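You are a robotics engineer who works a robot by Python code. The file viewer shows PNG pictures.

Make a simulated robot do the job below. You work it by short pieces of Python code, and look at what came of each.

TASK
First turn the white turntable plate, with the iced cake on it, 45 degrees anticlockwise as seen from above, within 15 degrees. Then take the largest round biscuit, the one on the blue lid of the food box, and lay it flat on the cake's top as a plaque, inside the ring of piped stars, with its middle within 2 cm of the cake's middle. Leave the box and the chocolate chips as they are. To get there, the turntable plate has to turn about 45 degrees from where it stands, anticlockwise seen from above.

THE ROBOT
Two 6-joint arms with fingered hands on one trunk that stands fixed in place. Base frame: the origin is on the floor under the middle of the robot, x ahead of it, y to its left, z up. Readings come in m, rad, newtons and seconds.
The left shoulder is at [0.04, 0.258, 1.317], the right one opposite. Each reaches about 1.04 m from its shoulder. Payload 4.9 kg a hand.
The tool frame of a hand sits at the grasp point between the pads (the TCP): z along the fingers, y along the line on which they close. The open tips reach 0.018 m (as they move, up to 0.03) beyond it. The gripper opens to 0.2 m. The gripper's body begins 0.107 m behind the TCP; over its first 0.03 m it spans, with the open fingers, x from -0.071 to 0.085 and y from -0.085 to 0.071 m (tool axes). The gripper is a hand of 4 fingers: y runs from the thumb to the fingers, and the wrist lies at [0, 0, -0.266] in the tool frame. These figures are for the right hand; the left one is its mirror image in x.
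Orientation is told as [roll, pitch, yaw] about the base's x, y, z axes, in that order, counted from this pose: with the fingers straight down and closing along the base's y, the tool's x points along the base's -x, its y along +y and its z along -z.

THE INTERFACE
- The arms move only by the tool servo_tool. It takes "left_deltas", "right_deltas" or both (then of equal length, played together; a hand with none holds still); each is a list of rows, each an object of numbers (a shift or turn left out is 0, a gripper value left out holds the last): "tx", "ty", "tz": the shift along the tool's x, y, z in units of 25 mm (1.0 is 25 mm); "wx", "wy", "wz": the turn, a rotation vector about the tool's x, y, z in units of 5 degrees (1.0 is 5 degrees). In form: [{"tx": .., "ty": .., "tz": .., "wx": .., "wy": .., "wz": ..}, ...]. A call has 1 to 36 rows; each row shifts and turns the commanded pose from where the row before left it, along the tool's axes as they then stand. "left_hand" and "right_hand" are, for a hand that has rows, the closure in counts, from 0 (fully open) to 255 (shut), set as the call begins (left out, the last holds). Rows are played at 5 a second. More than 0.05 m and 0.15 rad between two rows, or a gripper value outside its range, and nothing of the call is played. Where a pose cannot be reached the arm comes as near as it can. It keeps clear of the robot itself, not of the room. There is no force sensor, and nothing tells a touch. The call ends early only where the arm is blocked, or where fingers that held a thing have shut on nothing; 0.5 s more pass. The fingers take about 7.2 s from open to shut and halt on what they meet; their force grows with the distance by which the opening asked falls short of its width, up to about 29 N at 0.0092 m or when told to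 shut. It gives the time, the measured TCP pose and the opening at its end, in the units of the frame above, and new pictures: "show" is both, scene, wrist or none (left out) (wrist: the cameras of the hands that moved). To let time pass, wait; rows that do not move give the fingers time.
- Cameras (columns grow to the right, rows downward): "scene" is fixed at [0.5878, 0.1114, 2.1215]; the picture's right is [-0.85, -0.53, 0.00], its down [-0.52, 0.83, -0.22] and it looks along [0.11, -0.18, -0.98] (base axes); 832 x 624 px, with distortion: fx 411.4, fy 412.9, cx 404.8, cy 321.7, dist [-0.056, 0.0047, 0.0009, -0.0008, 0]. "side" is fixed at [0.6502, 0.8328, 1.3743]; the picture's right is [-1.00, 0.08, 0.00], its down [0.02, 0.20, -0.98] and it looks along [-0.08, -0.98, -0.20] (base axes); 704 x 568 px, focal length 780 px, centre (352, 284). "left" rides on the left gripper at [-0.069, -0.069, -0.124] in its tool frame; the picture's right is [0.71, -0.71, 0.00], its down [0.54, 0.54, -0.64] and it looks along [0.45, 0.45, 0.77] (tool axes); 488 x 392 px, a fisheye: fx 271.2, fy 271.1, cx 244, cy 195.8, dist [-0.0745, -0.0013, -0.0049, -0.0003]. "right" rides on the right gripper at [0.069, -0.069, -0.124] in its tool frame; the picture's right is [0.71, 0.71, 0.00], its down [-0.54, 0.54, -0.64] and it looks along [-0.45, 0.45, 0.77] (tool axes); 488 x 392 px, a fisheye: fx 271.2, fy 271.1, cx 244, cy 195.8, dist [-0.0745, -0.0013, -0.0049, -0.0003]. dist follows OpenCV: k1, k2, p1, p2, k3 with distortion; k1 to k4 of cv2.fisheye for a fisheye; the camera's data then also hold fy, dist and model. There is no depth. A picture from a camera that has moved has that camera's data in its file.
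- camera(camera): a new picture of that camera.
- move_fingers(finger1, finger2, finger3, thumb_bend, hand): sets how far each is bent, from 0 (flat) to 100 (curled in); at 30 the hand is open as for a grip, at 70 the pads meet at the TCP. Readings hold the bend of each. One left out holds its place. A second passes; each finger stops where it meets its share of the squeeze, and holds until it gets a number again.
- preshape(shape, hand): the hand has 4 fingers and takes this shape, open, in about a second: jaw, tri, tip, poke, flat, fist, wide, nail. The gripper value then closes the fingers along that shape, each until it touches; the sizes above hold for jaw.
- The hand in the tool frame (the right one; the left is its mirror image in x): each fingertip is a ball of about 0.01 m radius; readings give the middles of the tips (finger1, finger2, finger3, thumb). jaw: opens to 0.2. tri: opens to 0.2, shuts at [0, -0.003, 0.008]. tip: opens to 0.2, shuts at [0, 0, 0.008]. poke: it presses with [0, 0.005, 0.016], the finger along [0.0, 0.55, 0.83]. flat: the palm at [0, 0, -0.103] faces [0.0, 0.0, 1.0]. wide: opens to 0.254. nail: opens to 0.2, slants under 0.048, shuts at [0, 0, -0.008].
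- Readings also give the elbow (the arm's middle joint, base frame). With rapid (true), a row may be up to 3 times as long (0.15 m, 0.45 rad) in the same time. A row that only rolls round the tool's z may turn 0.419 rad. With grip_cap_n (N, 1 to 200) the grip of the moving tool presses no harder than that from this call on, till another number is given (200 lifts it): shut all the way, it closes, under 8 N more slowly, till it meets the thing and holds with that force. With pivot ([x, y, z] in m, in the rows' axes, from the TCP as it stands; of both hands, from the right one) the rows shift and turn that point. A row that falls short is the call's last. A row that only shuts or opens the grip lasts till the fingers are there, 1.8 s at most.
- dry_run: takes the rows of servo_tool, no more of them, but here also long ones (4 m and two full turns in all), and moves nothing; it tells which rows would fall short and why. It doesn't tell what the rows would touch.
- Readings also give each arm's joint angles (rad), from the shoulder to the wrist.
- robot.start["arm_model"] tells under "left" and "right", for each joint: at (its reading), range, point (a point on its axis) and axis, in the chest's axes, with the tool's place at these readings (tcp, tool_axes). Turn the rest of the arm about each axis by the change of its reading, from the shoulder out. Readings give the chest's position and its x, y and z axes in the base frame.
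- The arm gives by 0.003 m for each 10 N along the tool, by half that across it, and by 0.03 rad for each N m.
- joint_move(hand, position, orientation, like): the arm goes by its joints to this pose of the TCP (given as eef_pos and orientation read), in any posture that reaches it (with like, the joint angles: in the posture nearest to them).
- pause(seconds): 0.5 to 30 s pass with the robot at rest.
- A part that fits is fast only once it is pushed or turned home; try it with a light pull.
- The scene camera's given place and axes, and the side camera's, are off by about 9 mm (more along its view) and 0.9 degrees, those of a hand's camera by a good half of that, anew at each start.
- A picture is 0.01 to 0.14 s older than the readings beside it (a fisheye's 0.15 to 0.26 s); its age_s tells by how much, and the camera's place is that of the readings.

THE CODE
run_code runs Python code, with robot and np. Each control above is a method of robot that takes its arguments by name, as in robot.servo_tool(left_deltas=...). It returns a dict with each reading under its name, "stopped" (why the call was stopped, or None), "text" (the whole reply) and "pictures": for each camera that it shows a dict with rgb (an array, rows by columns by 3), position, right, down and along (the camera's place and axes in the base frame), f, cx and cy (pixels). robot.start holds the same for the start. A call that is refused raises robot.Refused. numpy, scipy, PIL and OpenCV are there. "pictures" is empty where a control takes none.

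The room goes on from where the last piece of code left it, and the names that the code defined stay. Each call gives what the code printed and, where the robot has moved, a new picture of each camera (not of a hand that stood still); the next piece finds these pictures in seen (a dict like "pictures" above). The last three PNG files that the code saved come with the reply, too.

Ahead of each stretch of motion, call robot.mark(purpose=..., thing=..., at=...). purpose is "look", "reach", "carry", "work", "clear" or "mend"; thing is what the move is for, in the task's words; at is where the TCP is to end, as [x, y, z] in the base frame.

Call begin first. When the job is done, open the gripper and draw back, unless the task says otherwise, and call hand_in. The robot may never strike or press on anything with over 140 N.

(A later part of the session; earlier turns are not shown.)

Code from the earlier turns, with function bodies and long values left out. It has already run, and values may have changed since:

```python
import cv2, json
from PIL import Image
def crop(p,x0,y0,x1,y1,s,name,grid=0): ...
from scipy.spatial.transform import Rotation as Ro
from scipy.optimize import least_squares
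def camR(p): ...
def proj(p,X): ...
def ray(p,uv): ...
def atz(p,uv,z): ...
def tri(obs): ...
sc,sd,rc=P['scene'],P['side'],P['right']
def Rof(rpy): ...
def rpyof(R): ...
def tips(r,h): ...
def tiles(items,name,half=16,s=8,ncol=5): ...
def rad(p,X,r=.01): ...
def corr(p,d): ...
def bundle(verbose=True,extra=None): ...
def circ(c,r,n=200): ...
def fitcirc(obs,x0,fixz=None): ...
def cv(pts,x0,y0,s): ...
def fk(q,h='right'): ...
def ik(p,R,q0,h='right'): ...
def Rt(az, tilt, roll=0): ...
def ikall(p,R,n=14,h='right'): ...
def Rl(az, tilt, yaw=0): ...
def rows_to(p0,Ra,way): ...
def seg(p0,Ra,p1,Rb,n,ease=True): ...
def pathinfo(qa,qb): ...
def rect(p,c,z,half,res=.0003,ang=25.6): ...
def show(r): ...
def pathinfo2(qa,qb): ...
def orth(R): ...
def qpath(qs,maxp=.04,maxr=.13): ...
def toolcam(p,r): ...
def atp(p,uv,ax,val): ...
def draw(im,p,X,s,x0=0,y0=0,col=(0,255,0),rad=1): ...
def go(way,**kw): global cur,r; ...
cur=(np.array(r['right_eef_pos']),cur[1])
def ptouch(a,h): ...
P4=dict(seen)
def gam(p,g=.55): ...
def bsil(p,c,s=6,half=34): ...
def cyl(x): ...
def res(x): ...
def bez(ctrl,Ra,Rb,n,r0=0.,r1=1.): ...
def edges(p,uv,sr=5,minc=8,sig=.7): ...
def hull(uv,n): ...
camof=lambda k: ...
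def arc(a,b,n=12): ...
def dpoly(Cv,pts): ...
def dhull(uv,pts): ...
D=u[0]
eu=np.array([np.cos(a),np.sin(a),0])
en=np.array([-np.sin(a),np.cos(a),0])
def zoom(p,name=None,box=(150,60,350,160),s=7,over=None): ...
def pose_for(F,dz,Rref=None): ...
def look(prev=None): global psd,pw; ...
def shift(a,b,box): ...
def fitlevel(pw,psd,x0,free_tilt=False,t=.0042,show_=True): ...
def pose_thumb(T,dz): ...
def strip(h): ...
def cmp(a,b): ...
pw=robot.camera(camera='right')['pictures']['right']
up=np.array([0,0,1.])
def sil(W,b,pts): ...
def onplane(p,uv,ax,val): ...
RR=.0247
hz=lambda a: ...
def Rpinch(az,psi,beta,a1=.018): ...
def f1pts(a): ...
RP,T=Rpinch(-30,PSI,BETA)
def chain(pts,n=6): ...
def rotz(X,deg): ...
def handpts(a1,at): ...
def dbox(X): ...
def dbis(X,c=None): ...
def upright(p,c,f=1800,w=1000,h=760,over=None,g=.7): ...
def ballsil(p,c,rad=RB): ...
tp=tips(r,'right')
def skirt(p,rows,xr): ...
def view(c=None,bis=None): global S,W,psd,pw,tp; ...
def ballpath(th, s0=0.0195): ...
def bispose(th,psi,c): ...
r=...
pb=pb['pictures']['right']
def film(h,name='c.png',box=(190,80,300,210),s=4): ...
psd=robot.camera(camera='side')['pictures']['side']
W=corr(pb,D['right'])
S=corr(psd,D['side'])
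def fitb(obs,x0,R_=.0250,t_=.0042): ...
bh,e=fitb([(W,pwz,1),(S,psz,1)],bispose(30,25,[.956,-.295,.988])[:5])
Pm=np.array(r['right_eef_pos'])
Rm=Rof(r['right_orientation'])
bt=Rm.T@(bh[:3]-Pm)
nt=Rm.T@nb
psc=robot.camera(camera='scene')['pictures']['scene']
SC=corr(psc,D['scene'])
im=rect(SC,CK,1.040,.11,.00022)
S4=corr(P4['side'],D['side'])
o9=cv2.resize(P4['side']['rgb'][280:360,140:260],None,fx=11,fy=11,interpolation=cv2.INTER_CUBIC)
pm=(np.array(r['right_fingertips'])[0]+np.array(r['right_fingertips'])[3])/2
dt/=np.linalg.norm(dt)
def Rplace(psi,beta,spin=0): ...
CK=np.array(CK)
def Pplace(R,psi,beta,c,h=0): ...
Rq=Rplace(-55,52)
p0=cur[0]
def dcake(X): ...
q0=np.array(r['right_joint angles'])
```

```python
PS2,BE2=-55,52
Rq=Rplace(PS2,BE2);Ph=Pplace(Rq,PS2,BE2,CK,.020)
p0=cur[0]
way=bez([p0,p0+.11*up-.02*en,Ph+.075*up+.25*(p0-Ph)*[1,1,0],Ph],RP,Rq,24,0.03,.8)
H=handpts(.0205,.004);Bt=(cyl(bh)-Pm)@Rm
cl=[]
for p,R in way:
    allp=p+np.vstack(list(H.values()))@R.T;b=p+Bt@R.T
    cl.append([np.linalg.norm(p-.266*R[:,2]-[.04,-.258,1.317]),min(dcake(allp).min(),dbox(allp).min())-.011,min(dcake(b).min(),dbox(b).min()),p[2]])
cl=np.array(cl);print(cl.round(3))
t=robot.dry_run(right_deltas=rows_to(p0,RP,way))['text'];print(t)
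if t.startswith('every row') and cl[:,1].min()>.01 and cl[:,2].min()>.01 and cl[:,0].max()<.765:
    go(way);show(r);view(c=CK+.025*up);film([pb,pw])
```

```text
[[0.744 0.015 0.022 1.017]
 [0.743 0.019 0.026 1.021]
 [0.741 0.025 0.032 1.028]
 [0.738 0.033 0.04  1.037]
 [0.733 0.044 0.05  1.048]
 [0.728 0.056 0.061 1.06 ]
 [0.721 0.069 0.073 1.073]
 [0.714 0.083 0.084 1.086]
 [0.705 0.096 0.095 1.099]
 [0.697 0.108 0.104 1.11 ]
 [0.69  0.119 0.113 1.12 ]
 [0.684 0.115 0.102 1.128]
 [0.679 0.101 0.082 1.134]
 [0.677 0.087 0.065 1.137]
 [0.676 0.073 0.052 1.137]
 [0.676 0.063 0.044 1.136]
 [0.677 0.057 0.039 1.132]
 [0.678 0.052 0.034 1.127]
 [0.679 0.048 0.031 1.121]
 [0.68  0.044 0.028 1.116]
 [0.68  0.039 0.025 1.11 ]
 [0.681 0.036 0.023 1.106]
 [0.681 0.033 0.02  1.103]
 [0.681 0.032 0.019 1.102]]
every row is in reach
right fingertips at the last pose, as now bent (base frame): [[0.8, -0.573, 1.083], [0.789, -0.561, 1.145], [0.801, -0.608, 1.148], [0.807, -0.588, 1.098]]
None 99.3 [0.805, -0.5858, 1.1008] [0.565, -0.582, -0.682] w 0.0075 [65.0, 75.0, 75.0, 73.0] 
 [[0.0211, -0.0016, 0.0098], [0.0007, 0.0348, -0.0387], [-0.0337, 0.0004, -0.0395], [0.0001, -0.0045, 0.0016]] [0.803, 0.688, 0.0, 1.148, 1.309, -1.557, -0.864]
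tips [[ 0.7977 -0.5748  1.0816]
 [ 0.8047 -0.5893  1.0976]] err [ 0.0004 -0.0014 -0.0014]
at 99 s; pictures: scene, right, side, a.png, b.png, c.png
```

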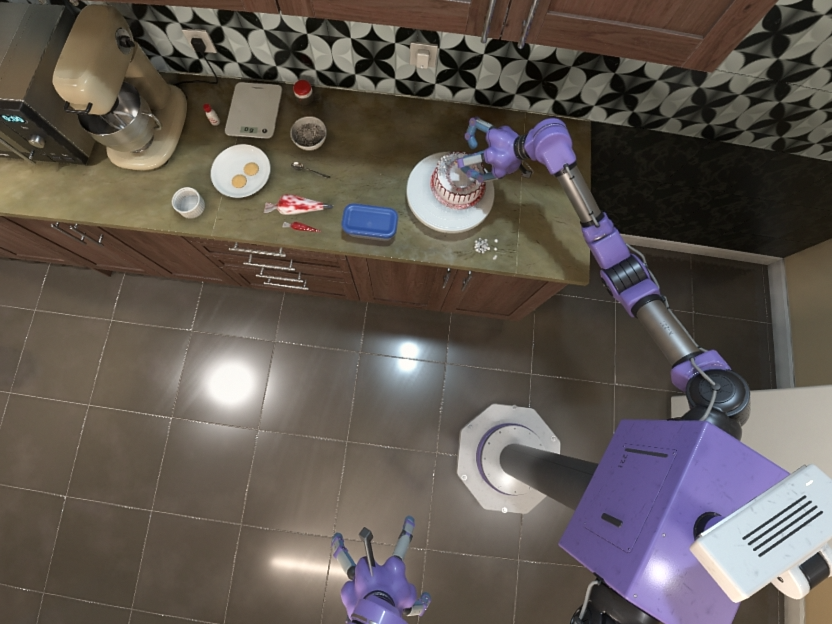

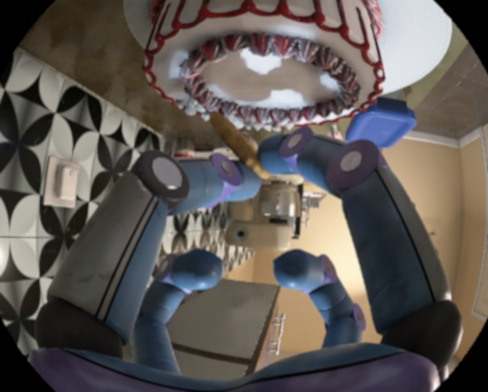

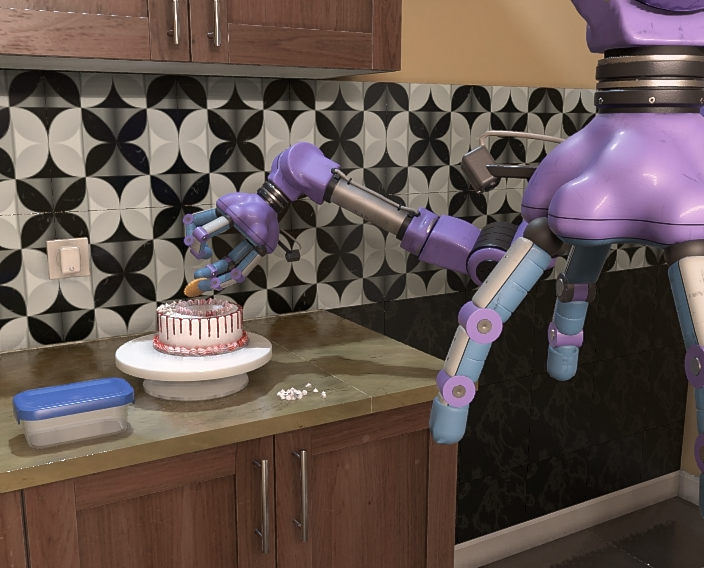

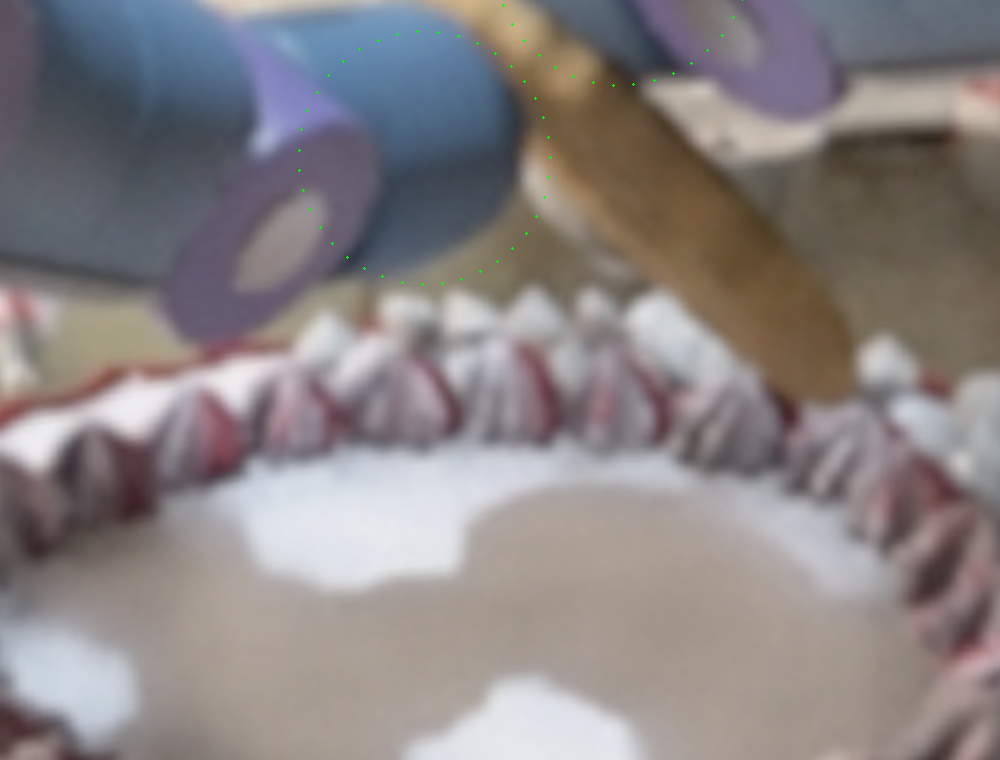

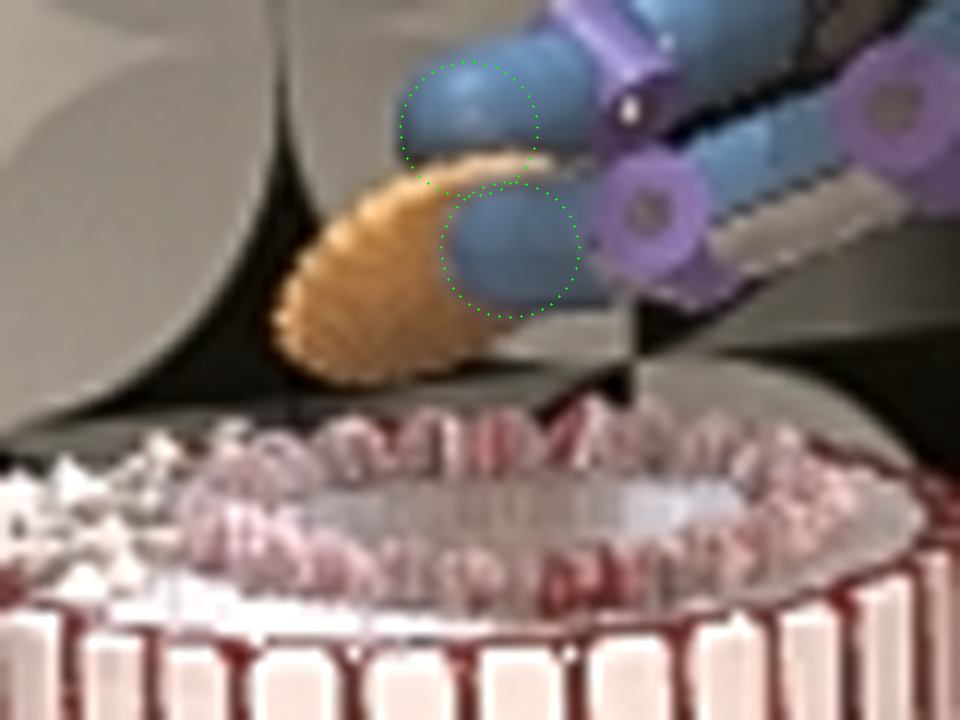

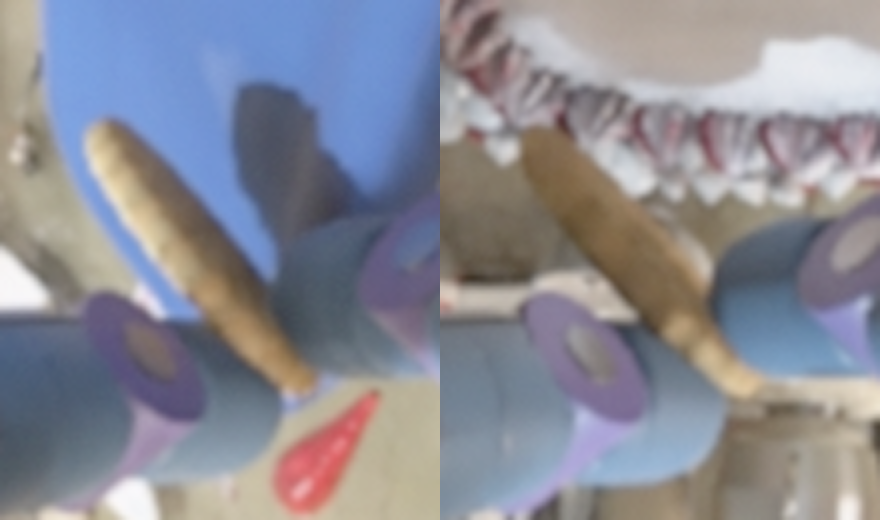

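```python
Pm=np.array(r['right_eef_pos']);Rm=Rof(r['right_orientation'])
psc=robot.camera(camera='scene')['pictures']['scene'];SC=corr(psc,D['scene'])
Bw=Pm+Bt@Rm.T
s=5;x0,y0,x1,y1=130,0,400,200
o=cv2.resize(gam(pw,.7)[y0:y1,x0:x1],None,fx=s,fy=s,interpolation=cv2.INTER_CUBIC)
for X in (Bw,circ(CK,.075,120),circ(CK,.040,80)): draw(o,W,X,s,x0,y0)
Image.fromarray(o).save('a.png')
s=12;x0,y0,x1,y1=145,260,255,345
o=cv2.resize(psd['rgb'][y0:y1,x0:x1],None,fx=s,fy=s,interpolation=cv2.INTER_CUBIC)
for X in (Bw,circ(CK,.075,120),circ(CK,.040,80)): draw(o,S,X,s,x0,y0)
Image.fromarray(o).save('b.png')
Image.fromarray(np.hstack([rect(W,CK,1.036,.1,.0003),rect(SC,CK,1.036,.1,.0003)])).save('c.png')
```

```text
at 99 s; pictures: a.png, b.png, c.png
```

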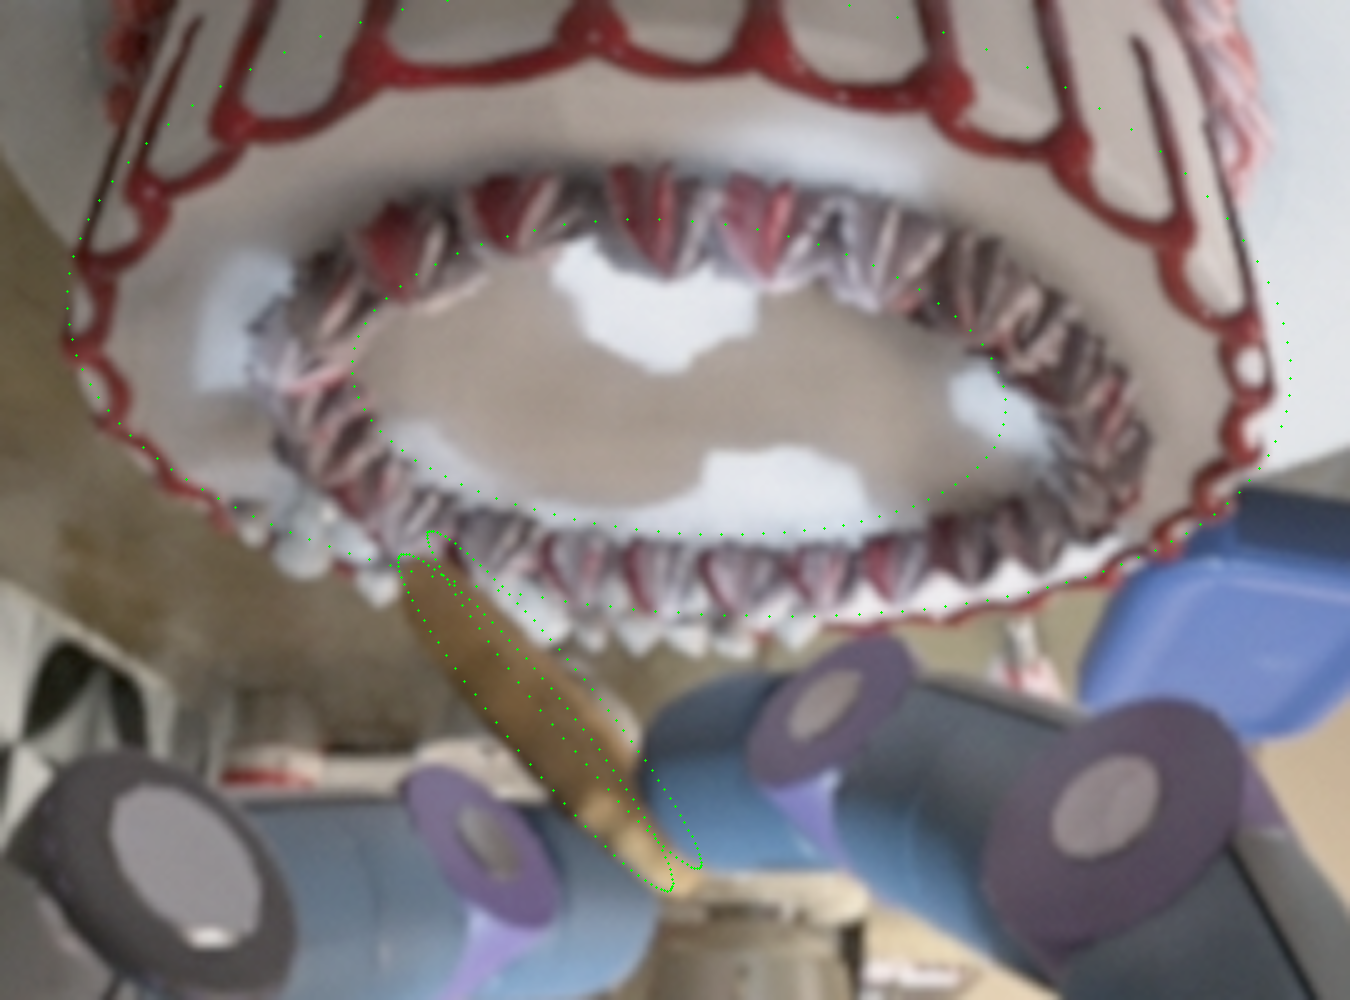

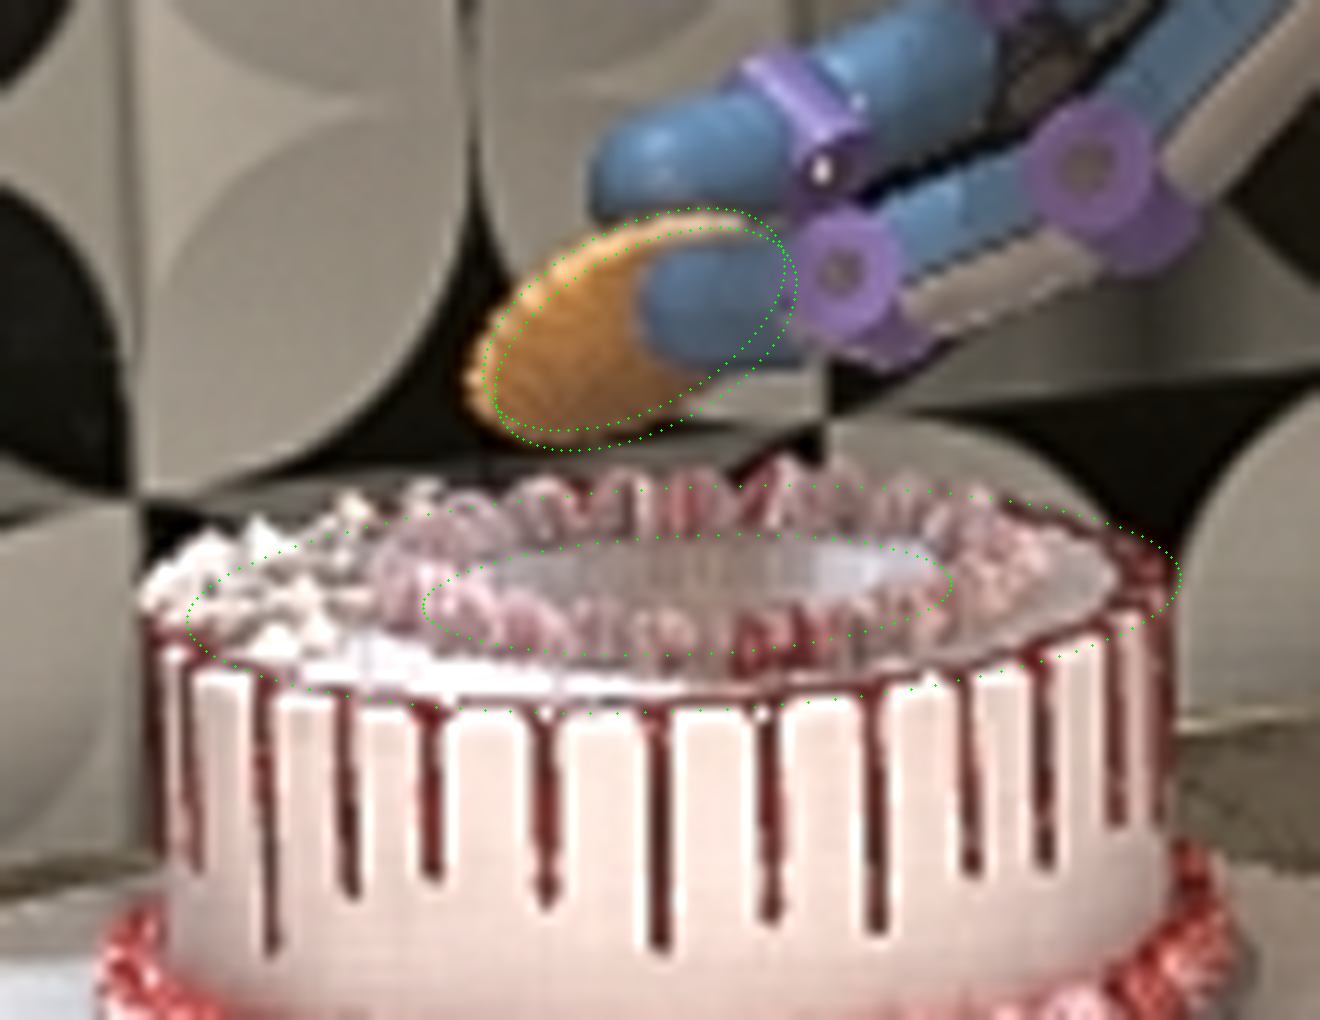

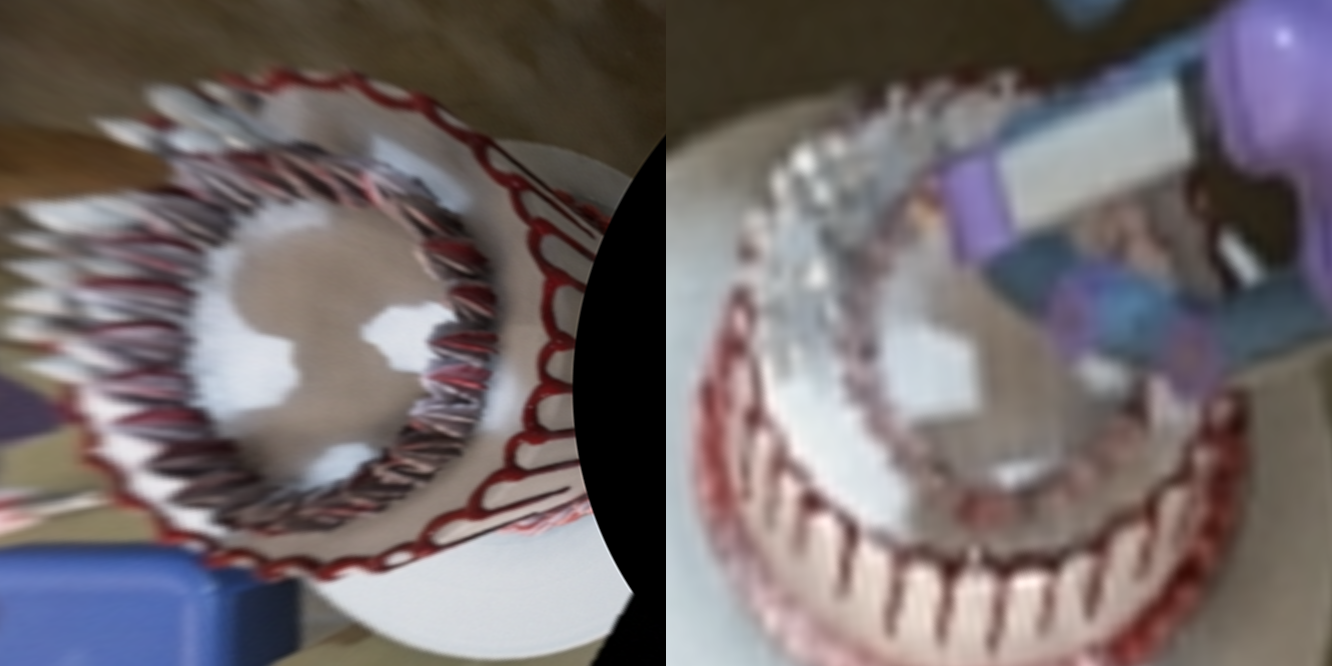

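```python
rw=(np.array([(597,38),(765,48),(945,88),(1072,150),(1180,238),(1245,330),(1255,395),(1245,460),(372,60),(233,122),(148,192),(95,268),(82,345),(113,420),(170,480),(222,520),(1100,580),(1020,605),(880,628)])+.5)/5-.5+[130,0]
rs=(np.array([(430,700),(545,705),(660,708),(765,700),(872,690),(965,675),(1040,655),(1110,625),(1160,590),(340,688),(262,672),(188,655),(153,625)])+.5)/12-.5+[145,260]
def cres(p,c,R_,pts):
    h=cv2.convexHull(proj(p,circ(c,R_,400)).astype(np.float32));return np.array([cv2.pointPolygonTest(h,(float(a),float(b)),True) for a,b in pts])
def lsq(f,x0):
    return least_squares(f,np.array(x0,float),jac=lambda x:np.array([(f(x+d)-f(x-d))/2e-4 for d in np.eye(len(x))*1e-4]).T)
o=lsq(lambda x:np.r_[cres(W,x[:3],x[3],rw)/2,cres(S,x[:3],x[3],rs)*2],[.806,-.58,1.036,.075]);print(o.x.round(4),o.fun.round(1))
o2=lsq(lambda x:cres(W,x[:3],o.x[3],rw),[.806,-.58,1.036]);print(o2.x.round(4),o2.fun.round(1))
# inner foot of the stars, far and side parts
iw=(np.array([(350,385),(385,440),(420,485),(500,515),(580,535),(660,543),(740,547),(820,548),(890,540),(960,520),(1020,495),(1060,460),(1050,410)])+.5)/5-.5+[130,0]
ow=(np.array([(255,330),(300,255),(385,200),(510,172),(650,162),(770,175),(880,195),(970,230),(1050,290),(1120,370),(1150,440)])+.5)/5-.5+[130,0]
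for z in (1.034,1.036,1.038):
    o3=lsq(lambda x:np.r_[cres(W,[x[0],x[1],z],x[2],iw),cres(W,[x[0],x[1],z],x[3],ow)],[.802,-.578,.04,.054]);print(z,o3.x.round(4),np.std(o3.fun).round(2))
# shadow-edge corners on the icing seen by both wrist and scene cameras
def unrect(px,py,half=.1,res=.0003,z=1.036):
    n=int(2*half/res);return np.array([CK[0],CK[1],z])+(px-n/2)*res*(-eu)+(py-n/2)*res*en
for a,b in [((293,340),(972-666,345)),((340,463),(1020-666,470)),((297,390),(975-666,410))]:
    print(tri([(W,proj(W,unrect(*a))[0]),(SC,proj(SC,unrect(*b))[0])]))
print('low edge',Bw[Bw[:,2].argmin()])
```

```text
[ 0.8068 -0.5794  1.0368  0.0744] [ 1.   1.   0.4  0.5  0.8  0.6  1.   0.6 -0.3 -0.1  0.4  0.4  0.2  0.3 -0.  -0.6 -0.  -0.2 -0.4  0.7  0.6 -0.3 -0.2 -0.8 -1.2 -1.3 -1.2 -3.   1.2  1.4 -0.2
 -1. ]
[ 0.8079 -0.5794  1.0365] [ 0.9  0.8 -0.5 -0.3  0.1 -0.3  0.7  0.3 -1.6 -0.9  0.2  0.4  0.4  0.7  0.2 -1.  -0.3 -0.5 -0.8]
1.034 [ 0.8091 -0.575   0.0451  0.0566] 1.73
1.036 [ 0.8056 -0.5761  0.044   0.0552] 1.73
1.038 [ 0.8021 -0.5772  0.0429  0.0539] 1.73
(array([ 0.808 , -0.5734,  1.0374]), [array([ 1.3, -0.8]), array([ 0. , -0.3])])
(array([ 0.7795, -0.5464,  1.037 ]), [array([ 2.2, -1.3]), array([-0.1, -0.5])])
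(array([ 0.8004, -0.559 ,  1.0358]), [array([ 3.8, -2.3]), array([-0.1, -1. ])])
low edge [ 0.81717358 -0.60160957  1.05442676]
at 99 s; pictures: none, as the robot has not moved
```

```python
CK=np.array([.807,-.5794,1.0367]);RC=np.array([.805,-.5765,1.0367])
for nm,uv in dict(tip=(703/12+144.5,305/12+259.5),dip=(216.6,284.2),pip=(237.2,275.2)).items(): print(nm,onplane(S,uv,1,0).round(4))
print('dipcap',onplane(W,(825/5+129.6,703/5-.4),1,-.0115).round(4),'pipcap',onplane(W,(1105/5+129.6,805/5-.4),1,-.0125).round(4))
def f1surf(a):
    J=np.array([[a,0,.008],[a+.0165,0,-.0135],[a+.036,0,-.051]]);t=np.linspace(0,2*np.pi,24,endpoint=False);out=[]
    rng=np.random.default_rng(0);sph=rng.normal(size=(150,3));sph/=np.linalg.norm(sph,axis=1)[:,None]
    for c in chain(J,7): out.append(c+.0105*sph)
    for c,rad in ((J[1],.0095),(J[2],.0105)):
        for y in (-.0125,.0125): out.append(c+np.c_[rad*np.cos(t),y+0*t,rad*np.sin(t)])
    return np.vstack(out)
def dstar(X):
    d=X-RC;rad=np.hypot(d[:,0],d[:,1]);return np.hypot(rad-.049,d[:,2]-.0045)-.0065
tool0=np.array([.0205,0,.009])
Ptd=cur[0]+np.array([.002,.002,-.0175]);offc=np.array([.0007,-.0005,-.001])
E=CK+RR*hz(PS2);uh=hz(PS2+180)
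b_td=Ptd+offc+Rq@tool0;print('ball at touchdown',(b_td-E)@uh,(b_td-E)@np.cross(up,uh),b_td[2]-E[2])
a1=.026;ft=np.array([a1,0,.008]);b1=Ptd+offc+Rq@ft;print('after opening',(b1-E)@uh,(b1-E)@np.cross(up,uh),b1[2]-E[2])
for axaz,ang in [(10,24),(-10,25),(-20,25),(-10,30),(-20,30),(0,28)]:
    R=Ro.from_rotvec(np.cross(up,hz(axaz))*np.radians(ang)).as_matrix()@Rq;z=R[:,2];out=[]
    for h,zz in [(.048,.015),(.054,.0145),(.060,.015),(.062,.018)]:
        P=E+h*uh+zz*up-R@ft;X=P+f1surf(a1)@R.T;out.append(round(float(dstar(X).min()),4))
    q,e=ik(P,R,np.array(r['right_joint angles']))
    print(axaz,ang,'az %.0f tilt %.0f'%(np.degrees(np.arctan2(z[1],z[0])),np.degrees(np.arccos(-z[2]))),'reach %.3f'%np.linalg.norm(P-.266*z-[.04,-.258,1.317]),out,q.round(2),(P-.266*z).round(3))
```

```text
tip [0.0214 0.     0.009 ]
dip [ 0.0405  0.     -0.0093]
pip [ 0.0582  0.     -0.0471]
dipcap [ 0.0404 -0.0115 -0.0151] pipcap [ 0.0577 -0.0125 -0.0503]
ball at touchdown 0.035468358297897136 0.0005279385396112084 0.029456615603381975
after opening 0.040205236017910394 0.0023927922271626424 0.027147003040706386
10 24 az 10 tilt 21 reach 0.742 [0.0091, 0.0056, 0.0024, 0.0034] [ 1.14  0.49  0.    0.75  1.04 -1.96 -0.75] [ 0.709 -0.579  1.317]
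-10 25 az 28 tilt 23 reach 0.761 [0.0095, 0.0064, 0.0028, 0.0037] [ 1.25  0.51  0.    0.54  1.1  -1.92 -0.78] [ 0.712 -0.614  1.312]
-20 25 az 34 tilt 26 reach 0.763 [0.0089, 0.0065, 0.0028, 0.0036] [ 1.26  0.53  0.    0.5   1.16 -1.89 -0.79] [ 0.706 -0.631  1.305]
-10 30 az 37 tilt 19 reach 0.782 [0.0118, 0.0073, 0.0032, 0.0037] [ 1.47  0.48  0.    0.17  0.91 -1.8  -0.9 ] [ 0.734 -0.618  1.316]
-20 30 az 43 tilt 24 reach 0.785 [0.0111, 0.0073, 0.0032, 0.0036] [ 1.46  0.51  0.    0.17  1.01 -1.8  -0.89] [ 0.726 -0.639  1.308]
0 28 az 23 tilt 18 reach 0.767 [0.0111, 0.0068, 0.0031, 0.0036] [ 1.32  0.47  0.    0.44  0.96 -1.9  -0.82] [ 0.728 -0.597  1.32 ]
at 99 s; pictures: none, as the robot has not moved
```

```python
E=CK+(RR+.002)*hz(PS2)
Ptd=cur[0]+np.array([.002,.002,-.018])+.002*hz(PS2)
robot.mark(purpose='carry',thing='largest round biscuit',at=[float(x) for x in Ptd])
pc=pw
go(seg(cur[0],Rq,Ptd,Rq,7));show(r)
def view2(extra=()):
    global pw,psd,W,S,tp,Pm,Rm
    pw=robot.camera(camera='right')['pictures']['right'];psd=robot.camera(camera='side')['pictures']['side']
    W=corr(pw,D['right']);S=corr(psd,D['side']);tp=tips(r,'right');Pm=np.array(r['right_eef_pos']);Rm=Rof(r['right_orientation'])
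    ov=[circ(CK,RR,40)]+list(extra)
    Image.fromarray(upright(pw,CK+.018*up,f=1350,w=1200,h=800,over=ov+[ballsil(W,tp[0])])).save('a.png')
    s=12;x0,y0,x1,y1=160,270,250,330
    o=cv2.resize(psd['rgb'][y0:y1,x0:x1],None,fx=s,fy=s,interpolation=cv2.INTER_CUBIC)
    for X in ov+[ballsil(S,tp[0])]: draw(o,S,X,s,x0,y0)
    Image.fromarray(o).save('b.png')
    print('ball h,l,z',((tp[0]-E)@uh).round(4),((tp[0]-E)@np.cross(up,uh)).round(4),(tp[0][2]-E[2]).round(4),'err',(Pm-cur[0]).round(4))
view2();film([pc,pw]);Bw=Pm+Bt@Rm.T;print('low edge',Bw[Bw[:,2].argmin()],E)
```

```text
None 101.1 [0.8093, -0.5845, 1.0832] [0.565, -0.582, -0.682] w 0.0075 [65.0, 75.0, 75.0, 73.0] 
 [[0.0211, -0.0016, 0.0098], [0.0007, 0.0348, -0.0387], [-0.0337, 0.0004, -0.0395], [0.0001, -0.0045, 0.0016]] [0.791, 0.677, 0.0, 1.127, 1.292, -1.518, -0.895]
ball h,l,z 0.0344 0.0008 0.0273 err [ 0.0016 -0.0004 -0.001 ]
low edge [ 0.82147358 -0.60030957  1.03682676] [ 0.82231449 -0.60127136  1.0367    ]
at 101 s; pictures: scene, right, side, a.png, b.png, c.png
```

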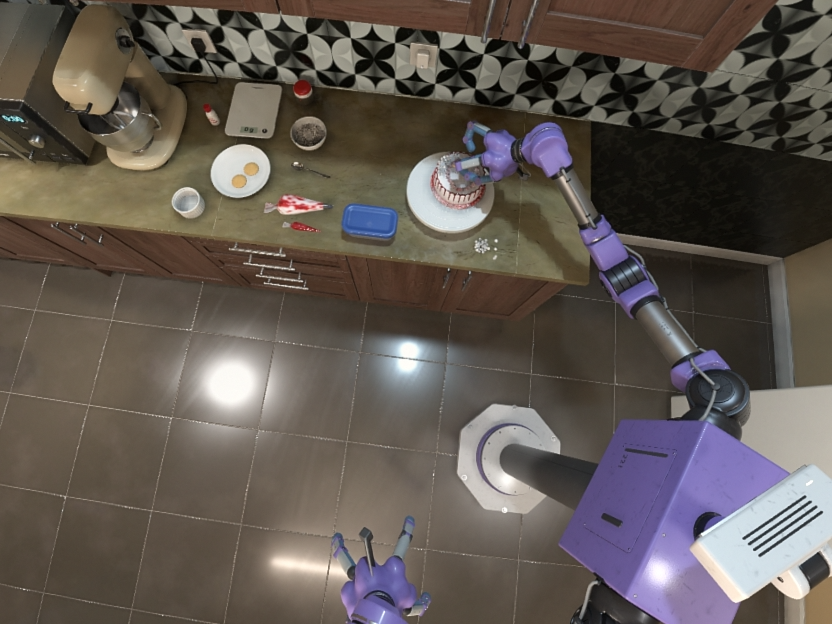

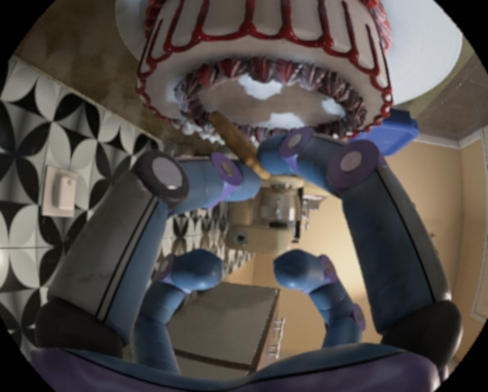

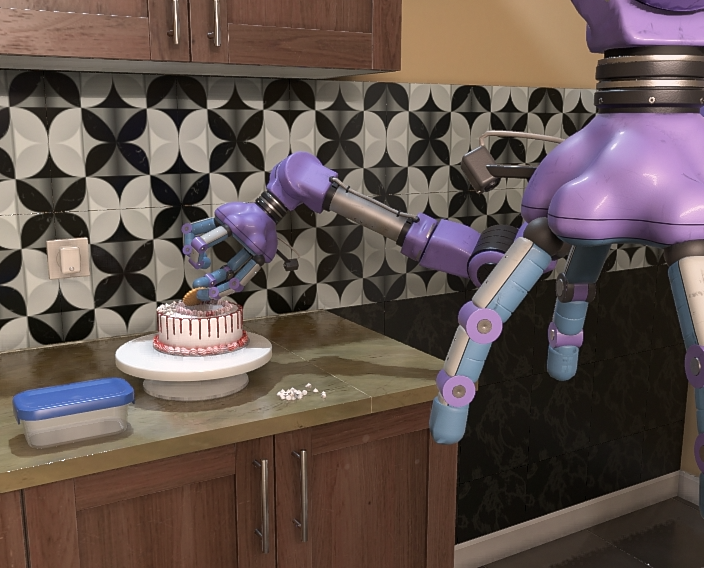

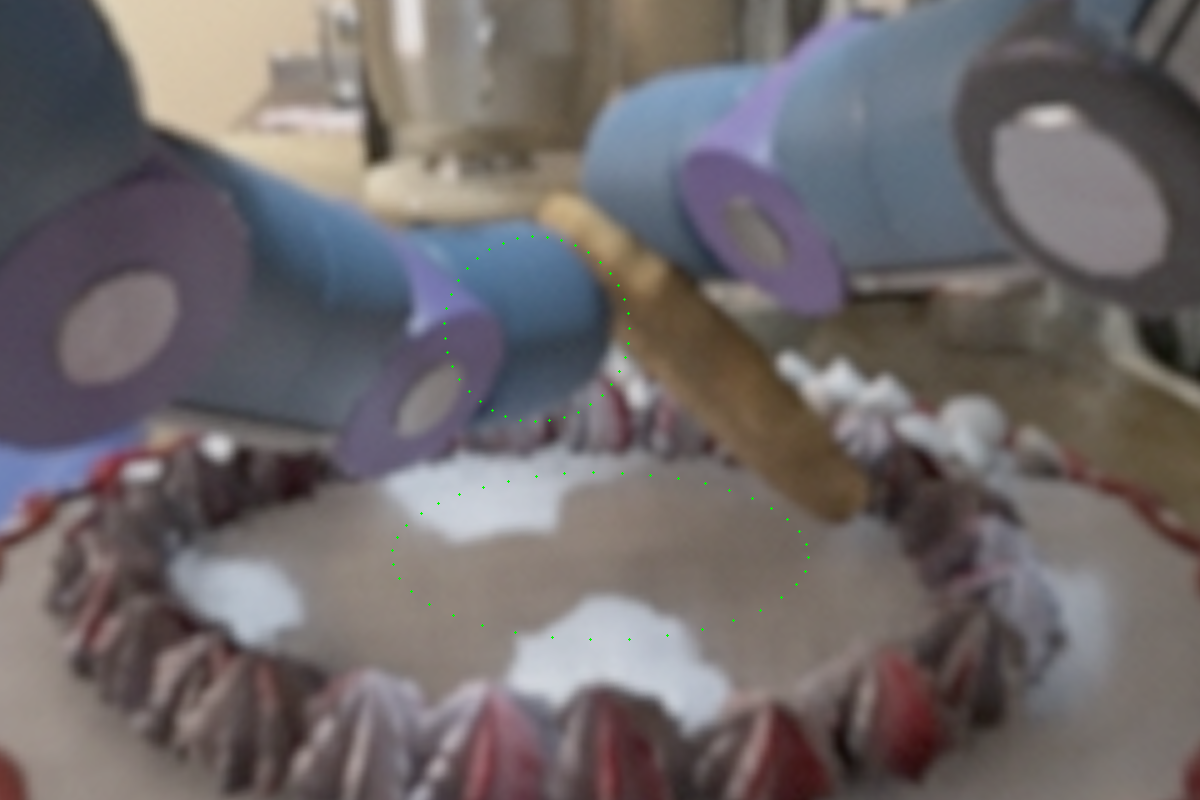

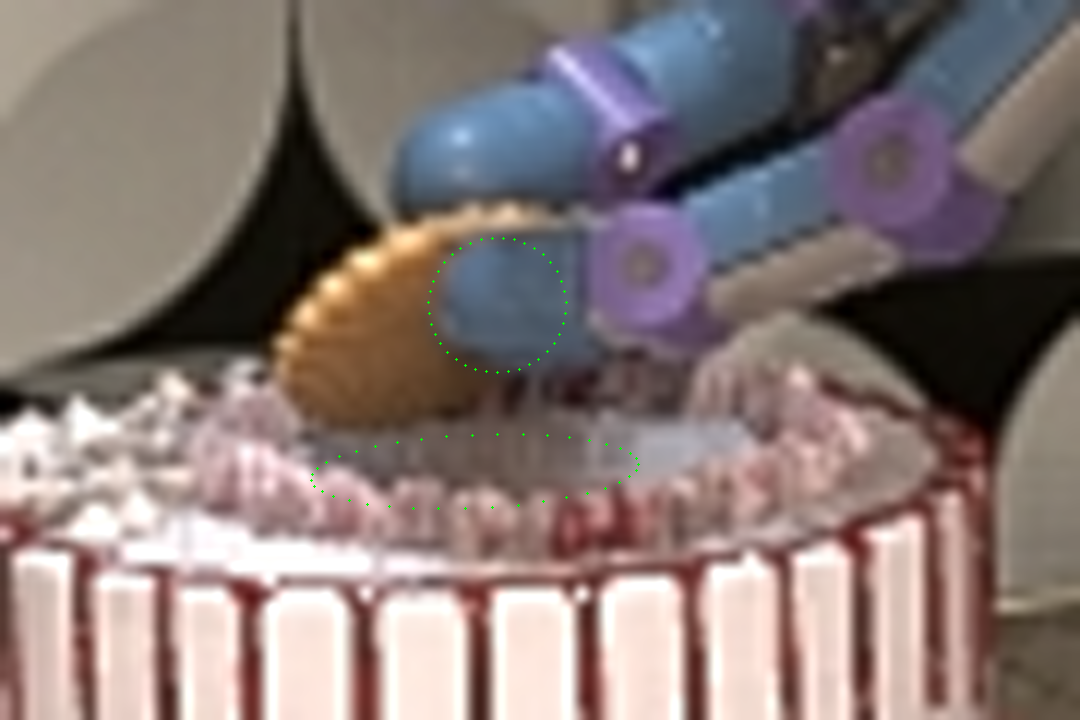

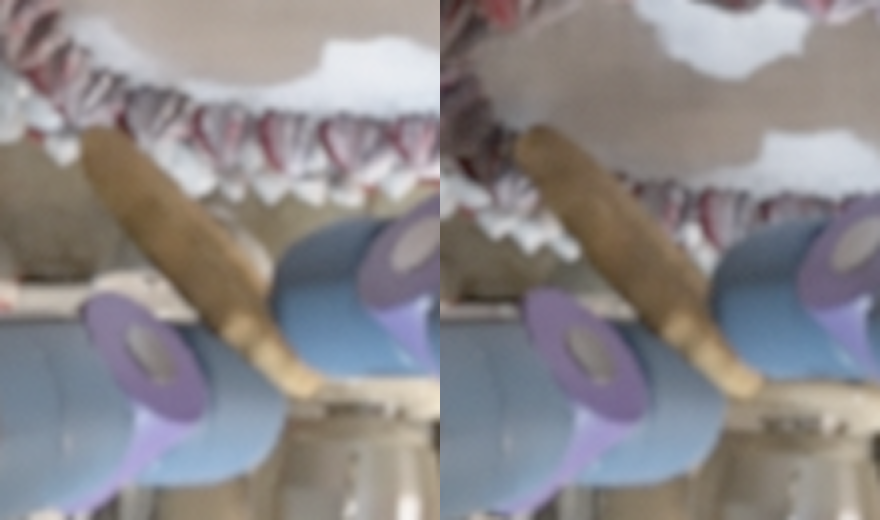

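```python
pc=pw
r=robot.move_fingers(finger1=63.5,hand='right');show(r)
view2();film([pc,pw])
```

```text
None 102.3 [0.8093, -0.5845, 1.0833] [0.565, -0.582, -0.682] w 0.0132 [63.0, 75.0, 75.0, 72.0] 
 [[0.0272, 0.0005, 0.0099], [0.0007, 0.0348, -0.0387], [-0.0337, 0.0004, -0.0395], [-0.0006, -0.0061, 0.0043]] [0.791, 0.677, 0.0, 1.127, 1.292, -1.517, -0.895]
ball h,l,z 0.0403 0.0006 0.0249 err [ 0.0016 -0.0004 -0.0009]
at 103 s; pictures: scene, right, side, a.png, b.png, c.png
```

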